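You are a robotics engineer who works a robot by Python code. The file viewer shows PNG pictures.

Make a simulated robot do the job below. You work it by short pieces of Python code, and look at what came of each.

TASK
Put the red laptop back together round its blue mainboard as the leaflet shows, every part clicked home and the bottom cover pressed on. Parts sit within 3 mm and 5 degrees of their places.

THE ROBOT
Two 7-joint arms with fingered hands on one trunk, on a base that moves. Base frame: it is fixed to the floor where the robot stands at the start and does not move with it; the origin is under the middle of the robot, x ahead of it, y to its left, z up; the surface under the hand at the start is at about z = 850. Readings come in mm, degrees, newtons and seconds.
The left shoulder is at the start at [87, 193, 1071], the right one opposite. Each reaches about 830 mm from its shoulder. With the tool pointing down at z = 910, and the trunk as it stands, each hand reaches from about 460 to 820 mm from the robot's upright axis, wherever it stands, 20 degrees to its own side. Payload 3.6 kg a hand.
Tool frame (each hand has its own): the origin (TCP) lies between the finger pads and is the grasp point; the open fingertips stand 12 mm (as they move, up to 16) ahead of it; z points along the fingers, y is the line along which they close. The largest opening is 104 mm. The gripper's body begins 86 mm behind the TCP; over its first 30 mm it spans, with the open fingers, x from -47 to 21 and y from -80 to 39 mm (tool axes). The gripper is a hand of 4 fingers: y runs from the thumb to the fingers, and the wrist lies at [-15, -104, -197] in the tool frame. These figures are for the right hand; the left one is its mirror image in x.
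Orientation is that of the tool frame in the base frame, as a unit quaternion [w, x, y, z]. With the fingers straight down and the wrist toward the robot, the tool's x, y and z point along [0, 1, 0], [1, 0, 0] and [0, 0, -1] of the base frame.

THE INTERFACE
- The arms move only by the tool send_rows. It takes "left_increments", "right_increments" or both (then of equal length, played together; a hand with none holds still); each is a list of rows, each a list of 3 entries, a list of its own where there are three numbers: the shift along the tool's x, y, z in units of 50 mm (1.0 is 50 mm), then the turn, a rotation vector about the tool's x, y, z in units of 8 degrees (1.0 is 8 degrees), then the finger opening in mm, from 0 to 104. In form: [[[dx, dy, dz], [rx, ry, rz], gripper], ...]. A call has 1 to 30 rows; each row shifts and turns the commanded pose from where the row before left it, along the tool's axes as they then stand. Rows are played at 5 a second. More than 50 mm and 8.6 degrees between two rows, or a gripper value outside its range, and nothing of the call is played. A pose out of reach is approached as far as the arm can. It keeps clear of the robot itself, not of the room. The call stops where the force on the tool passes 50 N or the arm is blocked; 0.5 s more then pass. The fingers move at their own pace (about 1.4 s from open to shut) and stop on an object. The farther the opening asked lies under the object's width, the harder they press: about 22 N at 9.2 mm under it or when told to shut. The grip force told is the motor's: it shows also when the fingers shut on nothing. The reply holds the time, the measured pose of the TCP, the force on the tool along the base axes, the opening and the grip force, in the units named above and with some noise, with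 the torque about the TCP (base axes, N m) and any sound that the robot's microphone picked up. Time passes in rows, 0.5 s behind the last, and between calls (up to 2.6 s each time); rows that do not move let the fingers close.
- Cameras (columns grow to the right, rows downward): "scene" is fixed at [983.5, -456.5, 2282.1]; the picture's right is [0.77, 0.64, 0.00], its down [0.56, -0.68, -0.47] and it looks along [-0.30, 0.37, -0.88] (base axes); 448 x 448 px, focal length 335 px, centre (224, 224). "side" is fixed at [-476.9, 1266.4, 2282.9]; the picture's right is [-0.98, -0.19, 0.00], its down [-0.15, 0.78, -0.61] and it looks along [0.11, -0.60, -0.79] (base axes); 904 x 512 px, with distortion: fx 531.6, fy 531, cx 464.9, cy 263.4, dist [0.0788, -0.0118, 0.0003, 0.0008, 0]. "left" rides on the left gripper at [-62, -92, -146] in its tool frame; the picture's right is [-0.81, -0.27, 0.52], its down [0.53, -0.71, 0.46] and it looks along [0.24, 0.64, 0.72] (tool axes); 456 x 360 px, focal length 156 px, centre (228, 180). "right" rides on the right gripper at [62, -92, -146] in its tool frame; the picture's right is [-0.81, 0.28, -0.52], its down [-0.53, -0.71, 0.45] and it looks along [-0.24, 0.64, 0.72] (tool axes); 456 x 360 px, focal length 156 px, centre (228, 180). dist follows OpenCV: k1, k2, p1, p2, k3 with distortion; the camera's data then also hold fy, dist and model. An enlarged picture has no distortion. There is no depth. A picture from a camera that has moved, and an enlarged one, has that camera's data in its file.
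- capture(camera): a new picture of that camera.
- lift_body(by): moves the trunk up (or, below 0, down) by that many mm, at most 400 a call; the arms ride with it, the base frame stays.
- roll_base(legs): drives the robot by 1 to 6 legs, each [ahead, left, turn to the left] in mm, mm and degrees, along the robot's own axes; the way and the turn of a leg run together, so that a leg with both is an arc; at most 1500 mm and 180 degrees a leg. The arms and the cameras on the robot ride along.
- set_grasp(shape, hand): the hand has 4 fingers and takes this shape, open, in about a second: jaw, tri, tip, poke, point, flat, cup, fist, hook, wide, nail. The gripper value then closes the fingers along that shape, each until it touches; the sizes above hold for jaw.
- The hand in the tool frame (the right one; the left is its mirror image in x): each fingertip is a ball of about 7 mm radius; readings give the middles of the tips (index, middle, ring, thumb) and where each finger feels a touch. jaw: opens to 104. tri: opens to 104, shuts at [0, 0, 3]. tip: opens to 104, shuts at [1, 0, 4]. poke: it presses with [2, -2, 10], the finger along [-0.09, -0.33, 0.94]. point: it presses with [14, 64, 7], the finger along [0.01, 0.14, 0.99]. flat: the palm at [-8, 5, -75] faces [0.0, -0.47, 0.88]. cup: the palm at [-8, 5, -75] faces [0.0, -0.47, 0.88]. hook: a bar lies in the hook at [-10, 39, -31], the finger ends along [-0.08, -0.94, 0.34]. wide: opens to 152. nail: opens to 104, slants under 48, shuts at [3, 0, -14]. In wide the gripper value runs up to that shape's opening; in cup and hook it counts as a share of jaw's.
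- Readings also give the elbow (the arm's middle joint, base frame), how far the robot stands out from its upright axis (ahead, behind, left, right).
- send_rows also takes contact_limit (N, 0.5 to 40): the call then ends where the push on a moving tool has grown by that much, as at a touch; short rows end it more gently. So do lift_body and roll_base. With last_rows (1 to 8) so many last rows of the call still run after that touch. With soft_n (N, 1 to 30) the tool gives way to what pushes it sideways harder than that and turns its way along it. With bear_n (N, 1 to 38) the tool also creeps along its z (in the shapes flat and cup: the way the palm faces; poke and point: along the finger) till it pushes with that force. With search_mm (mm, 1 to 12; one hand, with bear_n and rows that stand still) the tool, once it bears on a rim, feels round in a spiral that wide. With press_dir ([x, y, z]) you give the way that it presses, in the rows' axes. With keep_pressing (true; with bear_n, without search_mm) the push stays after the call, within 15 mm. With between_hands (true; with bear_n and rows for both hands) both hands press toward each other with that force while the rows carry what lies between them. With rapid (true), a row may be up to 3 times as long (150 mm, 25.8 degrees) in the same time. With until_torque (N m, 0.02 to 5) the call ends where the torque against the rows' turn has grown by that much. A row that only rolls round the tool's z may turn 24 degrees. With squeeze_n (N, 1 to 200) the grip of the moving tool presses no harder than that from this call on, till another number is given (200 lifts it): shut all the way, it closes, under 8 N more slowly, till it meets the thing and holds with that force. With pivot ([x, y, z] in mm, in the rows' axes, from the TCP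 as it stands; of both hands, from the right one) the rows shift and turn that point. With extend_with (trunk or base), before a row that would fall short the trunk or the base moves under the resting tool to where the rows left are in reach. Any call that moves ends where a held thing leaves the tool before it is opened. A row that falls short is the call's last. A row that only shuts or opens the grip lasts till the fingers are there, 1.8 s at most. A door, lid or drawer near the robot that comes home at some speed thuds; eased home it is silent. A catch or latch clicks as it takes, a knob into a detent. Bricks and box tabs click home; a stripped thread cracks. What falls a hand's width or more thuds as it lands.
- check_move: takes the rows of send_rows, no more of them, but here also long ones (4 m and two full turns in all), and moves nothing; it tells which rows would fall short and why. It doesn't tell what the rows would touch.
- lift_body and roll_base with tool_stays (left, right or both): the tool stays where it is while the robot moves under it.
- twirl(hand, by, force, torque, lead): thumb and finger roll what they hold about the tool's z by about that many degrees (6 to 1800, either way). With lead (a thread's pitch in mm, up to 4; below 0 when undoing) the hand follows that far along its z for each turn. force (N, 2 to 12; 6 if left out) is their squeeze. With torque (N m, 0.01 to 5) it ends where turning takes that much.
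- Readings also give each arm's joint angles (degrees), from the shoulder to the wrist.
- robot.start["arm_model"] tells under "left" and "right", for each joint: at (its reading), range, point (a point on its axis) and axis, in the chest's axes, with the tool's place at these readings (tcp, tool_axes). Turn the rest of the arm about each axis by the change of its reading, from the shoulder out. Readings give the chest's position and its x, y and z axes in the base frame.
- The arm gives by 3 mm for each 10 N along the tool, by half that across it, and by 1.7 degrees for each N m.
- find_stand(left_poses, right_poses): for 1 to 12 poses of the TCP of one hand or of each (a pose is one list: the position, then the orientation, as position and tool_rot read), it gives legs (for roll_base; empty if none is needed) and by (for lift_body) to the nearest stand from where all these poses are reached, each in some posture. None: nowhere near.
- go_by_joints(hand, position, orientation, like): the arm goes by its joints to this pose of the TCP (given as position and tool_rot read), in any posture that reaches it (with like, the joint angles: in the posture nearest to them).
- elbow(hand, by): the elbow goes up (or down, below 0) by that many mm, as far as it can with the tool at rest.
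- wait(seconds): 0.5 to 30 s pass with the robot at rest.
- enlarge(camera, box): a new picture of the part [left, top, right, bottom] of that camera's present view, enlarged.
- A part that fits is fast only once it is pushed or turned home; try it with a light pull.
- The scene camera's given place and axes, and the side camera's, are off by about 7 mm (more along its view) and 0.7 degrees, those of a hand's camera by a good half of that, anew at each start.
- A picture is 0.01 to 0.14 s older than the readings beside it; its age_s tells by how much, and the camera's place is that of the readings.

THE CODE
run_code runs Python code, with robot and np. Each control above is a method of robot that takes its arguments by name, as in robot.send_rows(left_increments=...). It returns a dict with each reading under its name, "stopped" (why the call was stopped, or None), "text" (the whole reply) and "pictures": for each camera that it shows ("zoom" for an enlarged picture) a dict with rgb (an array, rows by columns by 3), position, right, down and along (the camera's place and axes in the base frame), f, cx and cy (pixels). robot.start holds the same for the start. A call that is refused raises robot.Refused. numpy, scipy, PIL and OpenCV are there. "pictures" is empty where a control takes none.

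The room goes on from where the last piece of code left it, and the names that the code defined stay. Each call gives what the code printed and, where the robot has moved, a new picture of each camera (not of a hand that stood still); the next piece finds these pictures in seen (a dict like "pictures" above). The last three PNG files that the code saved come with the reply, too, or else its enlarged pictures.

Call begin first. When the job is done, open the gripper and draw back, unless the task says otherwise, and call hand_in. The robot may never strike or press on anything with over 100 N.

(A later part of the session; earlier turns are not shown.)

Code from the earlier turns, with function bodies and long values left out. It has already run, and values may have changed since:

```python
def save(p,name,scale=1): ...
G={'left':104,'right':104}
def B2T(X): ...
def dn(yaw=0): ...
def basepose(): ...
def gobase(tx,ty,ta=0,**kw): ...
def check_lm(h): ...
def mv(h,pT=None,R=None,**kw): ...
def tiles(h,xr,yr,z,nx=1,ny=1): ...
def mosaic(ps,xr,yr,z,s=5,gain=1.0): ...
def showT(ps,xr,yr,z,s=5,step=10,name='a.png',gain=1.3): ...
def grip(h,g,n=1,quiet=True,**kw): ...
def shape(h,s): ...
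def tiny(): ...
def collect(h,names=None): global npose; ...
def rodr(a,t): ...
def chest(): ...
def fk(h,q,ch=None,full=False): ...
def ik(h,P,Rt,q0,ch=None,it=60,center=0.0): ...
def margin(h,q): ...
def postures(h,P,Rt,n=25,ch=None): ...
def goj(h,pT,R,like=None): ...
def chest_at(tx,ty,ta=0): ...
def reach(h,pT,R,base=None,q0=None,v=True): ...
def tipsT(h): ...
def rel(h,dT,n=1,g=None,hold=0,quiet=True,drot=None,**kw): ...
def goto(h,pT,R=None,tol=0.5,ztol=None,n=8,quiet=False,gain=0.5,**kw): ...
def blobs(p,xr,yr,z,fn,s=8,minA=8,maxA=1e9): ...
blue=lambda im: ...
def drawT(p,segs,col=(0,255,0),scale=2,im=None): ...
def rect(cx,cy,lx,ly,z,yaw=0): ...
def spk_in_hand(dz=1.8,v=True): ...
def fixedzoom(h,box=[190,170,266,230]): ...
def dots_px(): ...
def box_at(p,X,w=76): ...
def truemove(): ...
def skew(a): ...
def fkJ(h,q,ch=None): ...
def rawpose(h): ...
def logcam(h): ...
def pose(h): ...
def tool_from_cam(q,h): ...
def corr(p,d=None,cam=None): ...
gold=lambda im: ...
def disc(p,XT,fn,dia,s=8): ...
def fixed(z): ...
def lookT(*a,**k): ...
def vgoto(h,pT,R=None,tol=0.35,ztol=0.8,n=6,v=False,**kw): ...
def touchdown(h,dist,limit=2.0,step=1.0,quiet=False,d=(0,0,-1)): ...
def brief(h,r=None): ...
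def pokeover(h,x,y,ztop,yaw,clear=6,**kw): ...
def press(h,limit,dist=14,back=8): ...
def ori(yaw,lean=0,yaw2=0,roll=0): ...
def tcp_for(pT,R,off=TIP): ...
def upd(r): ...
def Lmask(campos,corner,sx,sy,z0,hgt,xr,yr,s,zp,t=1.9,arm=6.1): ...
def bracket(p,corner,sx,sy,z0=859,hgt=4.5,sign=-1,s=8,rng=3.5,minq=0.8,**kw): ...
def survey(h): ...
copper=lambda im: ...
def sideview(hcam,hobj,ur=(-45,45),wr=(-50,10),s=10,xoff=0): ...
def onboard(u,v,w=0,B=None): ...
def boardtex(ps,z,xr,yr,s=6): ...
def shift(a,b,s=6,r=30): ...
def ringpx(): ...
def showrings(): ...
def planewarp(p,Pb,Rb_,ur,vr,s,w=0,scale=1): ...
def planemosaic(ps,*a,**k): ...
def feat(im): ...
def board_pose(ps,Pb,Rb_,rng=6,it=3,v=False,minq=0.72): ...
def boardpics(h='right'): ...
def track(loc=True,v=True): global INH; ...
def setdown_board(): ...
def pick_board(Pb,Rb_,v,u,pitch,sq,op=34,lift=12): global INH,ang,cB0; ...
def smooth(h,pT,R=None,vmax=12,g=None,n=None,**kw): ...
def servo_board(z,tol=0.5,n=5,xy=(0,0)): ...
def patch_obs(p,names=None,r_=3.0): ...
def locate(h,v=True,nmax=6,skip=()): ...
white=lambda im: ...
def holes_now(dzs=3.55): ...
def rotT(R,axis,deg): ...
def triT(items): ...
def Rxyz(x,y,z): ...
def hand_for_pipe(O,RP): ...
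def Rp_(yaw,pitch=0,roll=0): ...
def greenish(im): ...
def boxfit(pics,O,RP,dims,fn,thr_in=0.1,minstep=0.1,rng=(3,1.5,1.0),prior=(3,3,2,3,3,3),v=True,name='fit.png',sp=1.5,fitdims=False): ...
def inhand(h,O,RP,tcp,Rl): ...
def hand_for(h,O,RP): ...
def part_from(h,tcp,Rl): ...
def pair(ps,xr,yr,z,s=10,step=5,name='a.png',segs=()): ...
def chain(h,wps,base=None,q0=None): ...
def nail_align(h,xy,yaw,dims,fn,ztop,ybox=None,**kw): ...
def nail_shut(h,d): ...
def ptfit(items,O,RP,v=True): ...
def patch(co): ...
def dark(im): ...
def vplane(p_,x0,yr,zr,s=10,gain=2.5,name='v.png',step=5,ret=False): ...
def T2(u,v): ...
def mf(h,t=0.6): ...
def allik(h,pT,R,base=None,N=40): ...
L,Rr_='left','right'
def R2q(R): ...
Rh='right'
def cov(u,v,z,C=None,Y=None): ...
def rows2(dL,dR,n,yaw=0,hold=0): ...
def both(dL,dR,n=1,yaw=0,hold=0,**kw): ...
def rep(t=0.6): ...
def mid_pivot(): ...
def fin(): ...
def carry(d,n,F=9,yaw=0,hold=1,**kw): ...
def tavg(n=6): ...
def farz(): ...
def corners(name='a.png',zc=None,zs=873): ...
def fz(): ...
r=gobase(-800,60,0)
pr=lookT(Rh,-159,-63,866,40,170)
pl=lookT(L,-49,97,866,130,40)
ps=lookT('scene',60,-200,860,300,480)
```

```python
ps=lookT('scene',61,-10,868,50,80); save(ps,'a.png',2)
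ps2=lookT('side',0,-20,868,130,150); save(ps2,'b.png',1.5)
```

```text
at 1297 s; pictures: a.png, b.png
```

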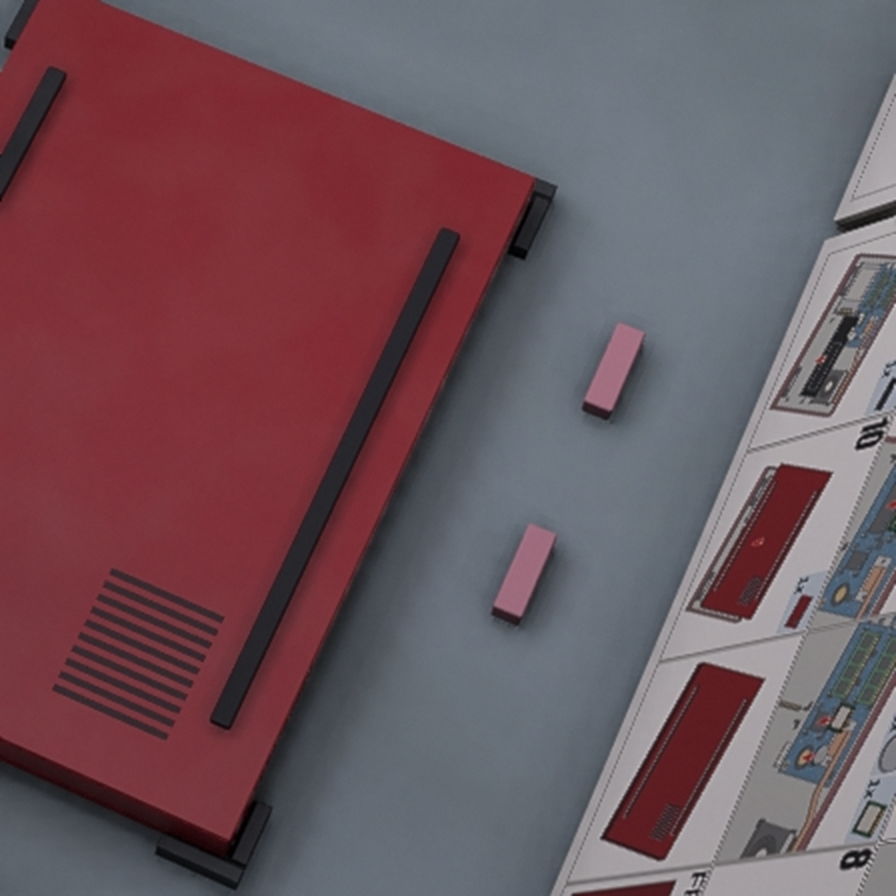

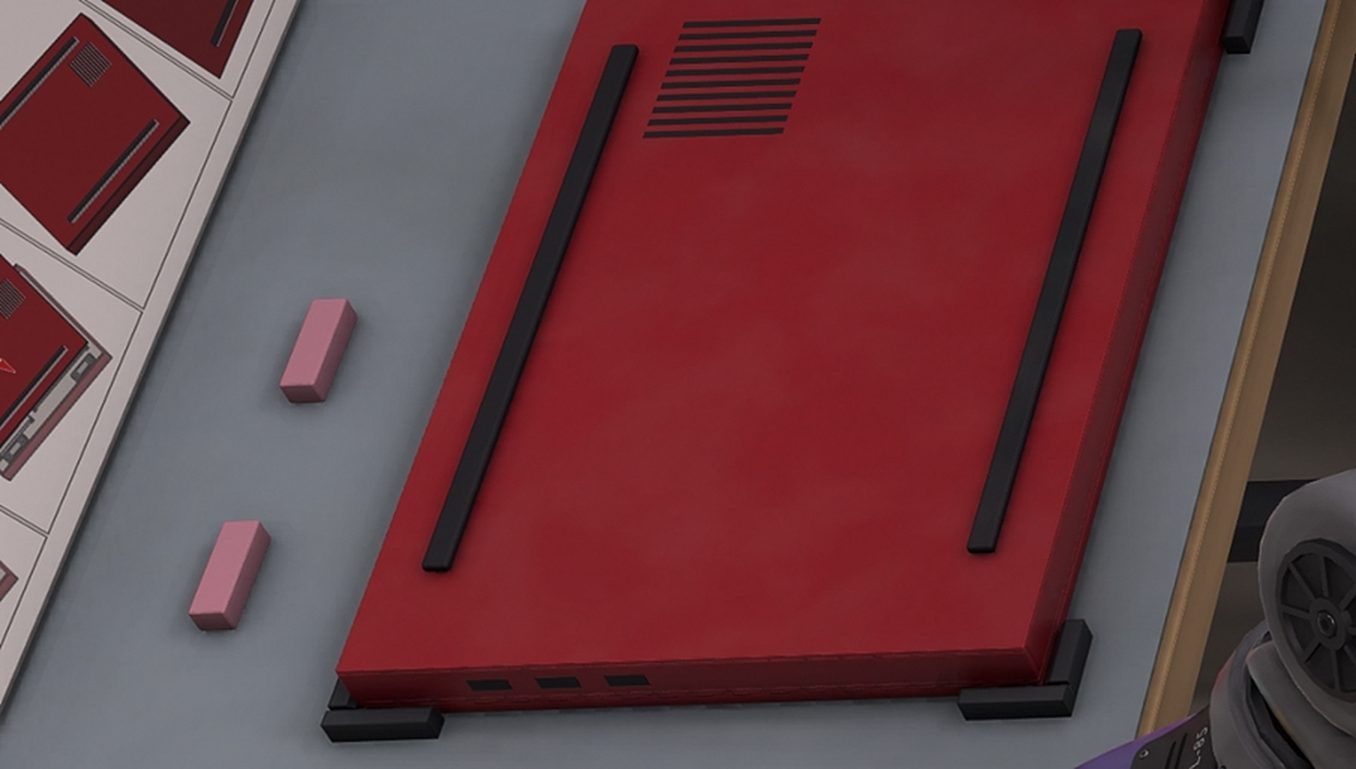

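Request:
hand_in()

```text
Handed in.
```

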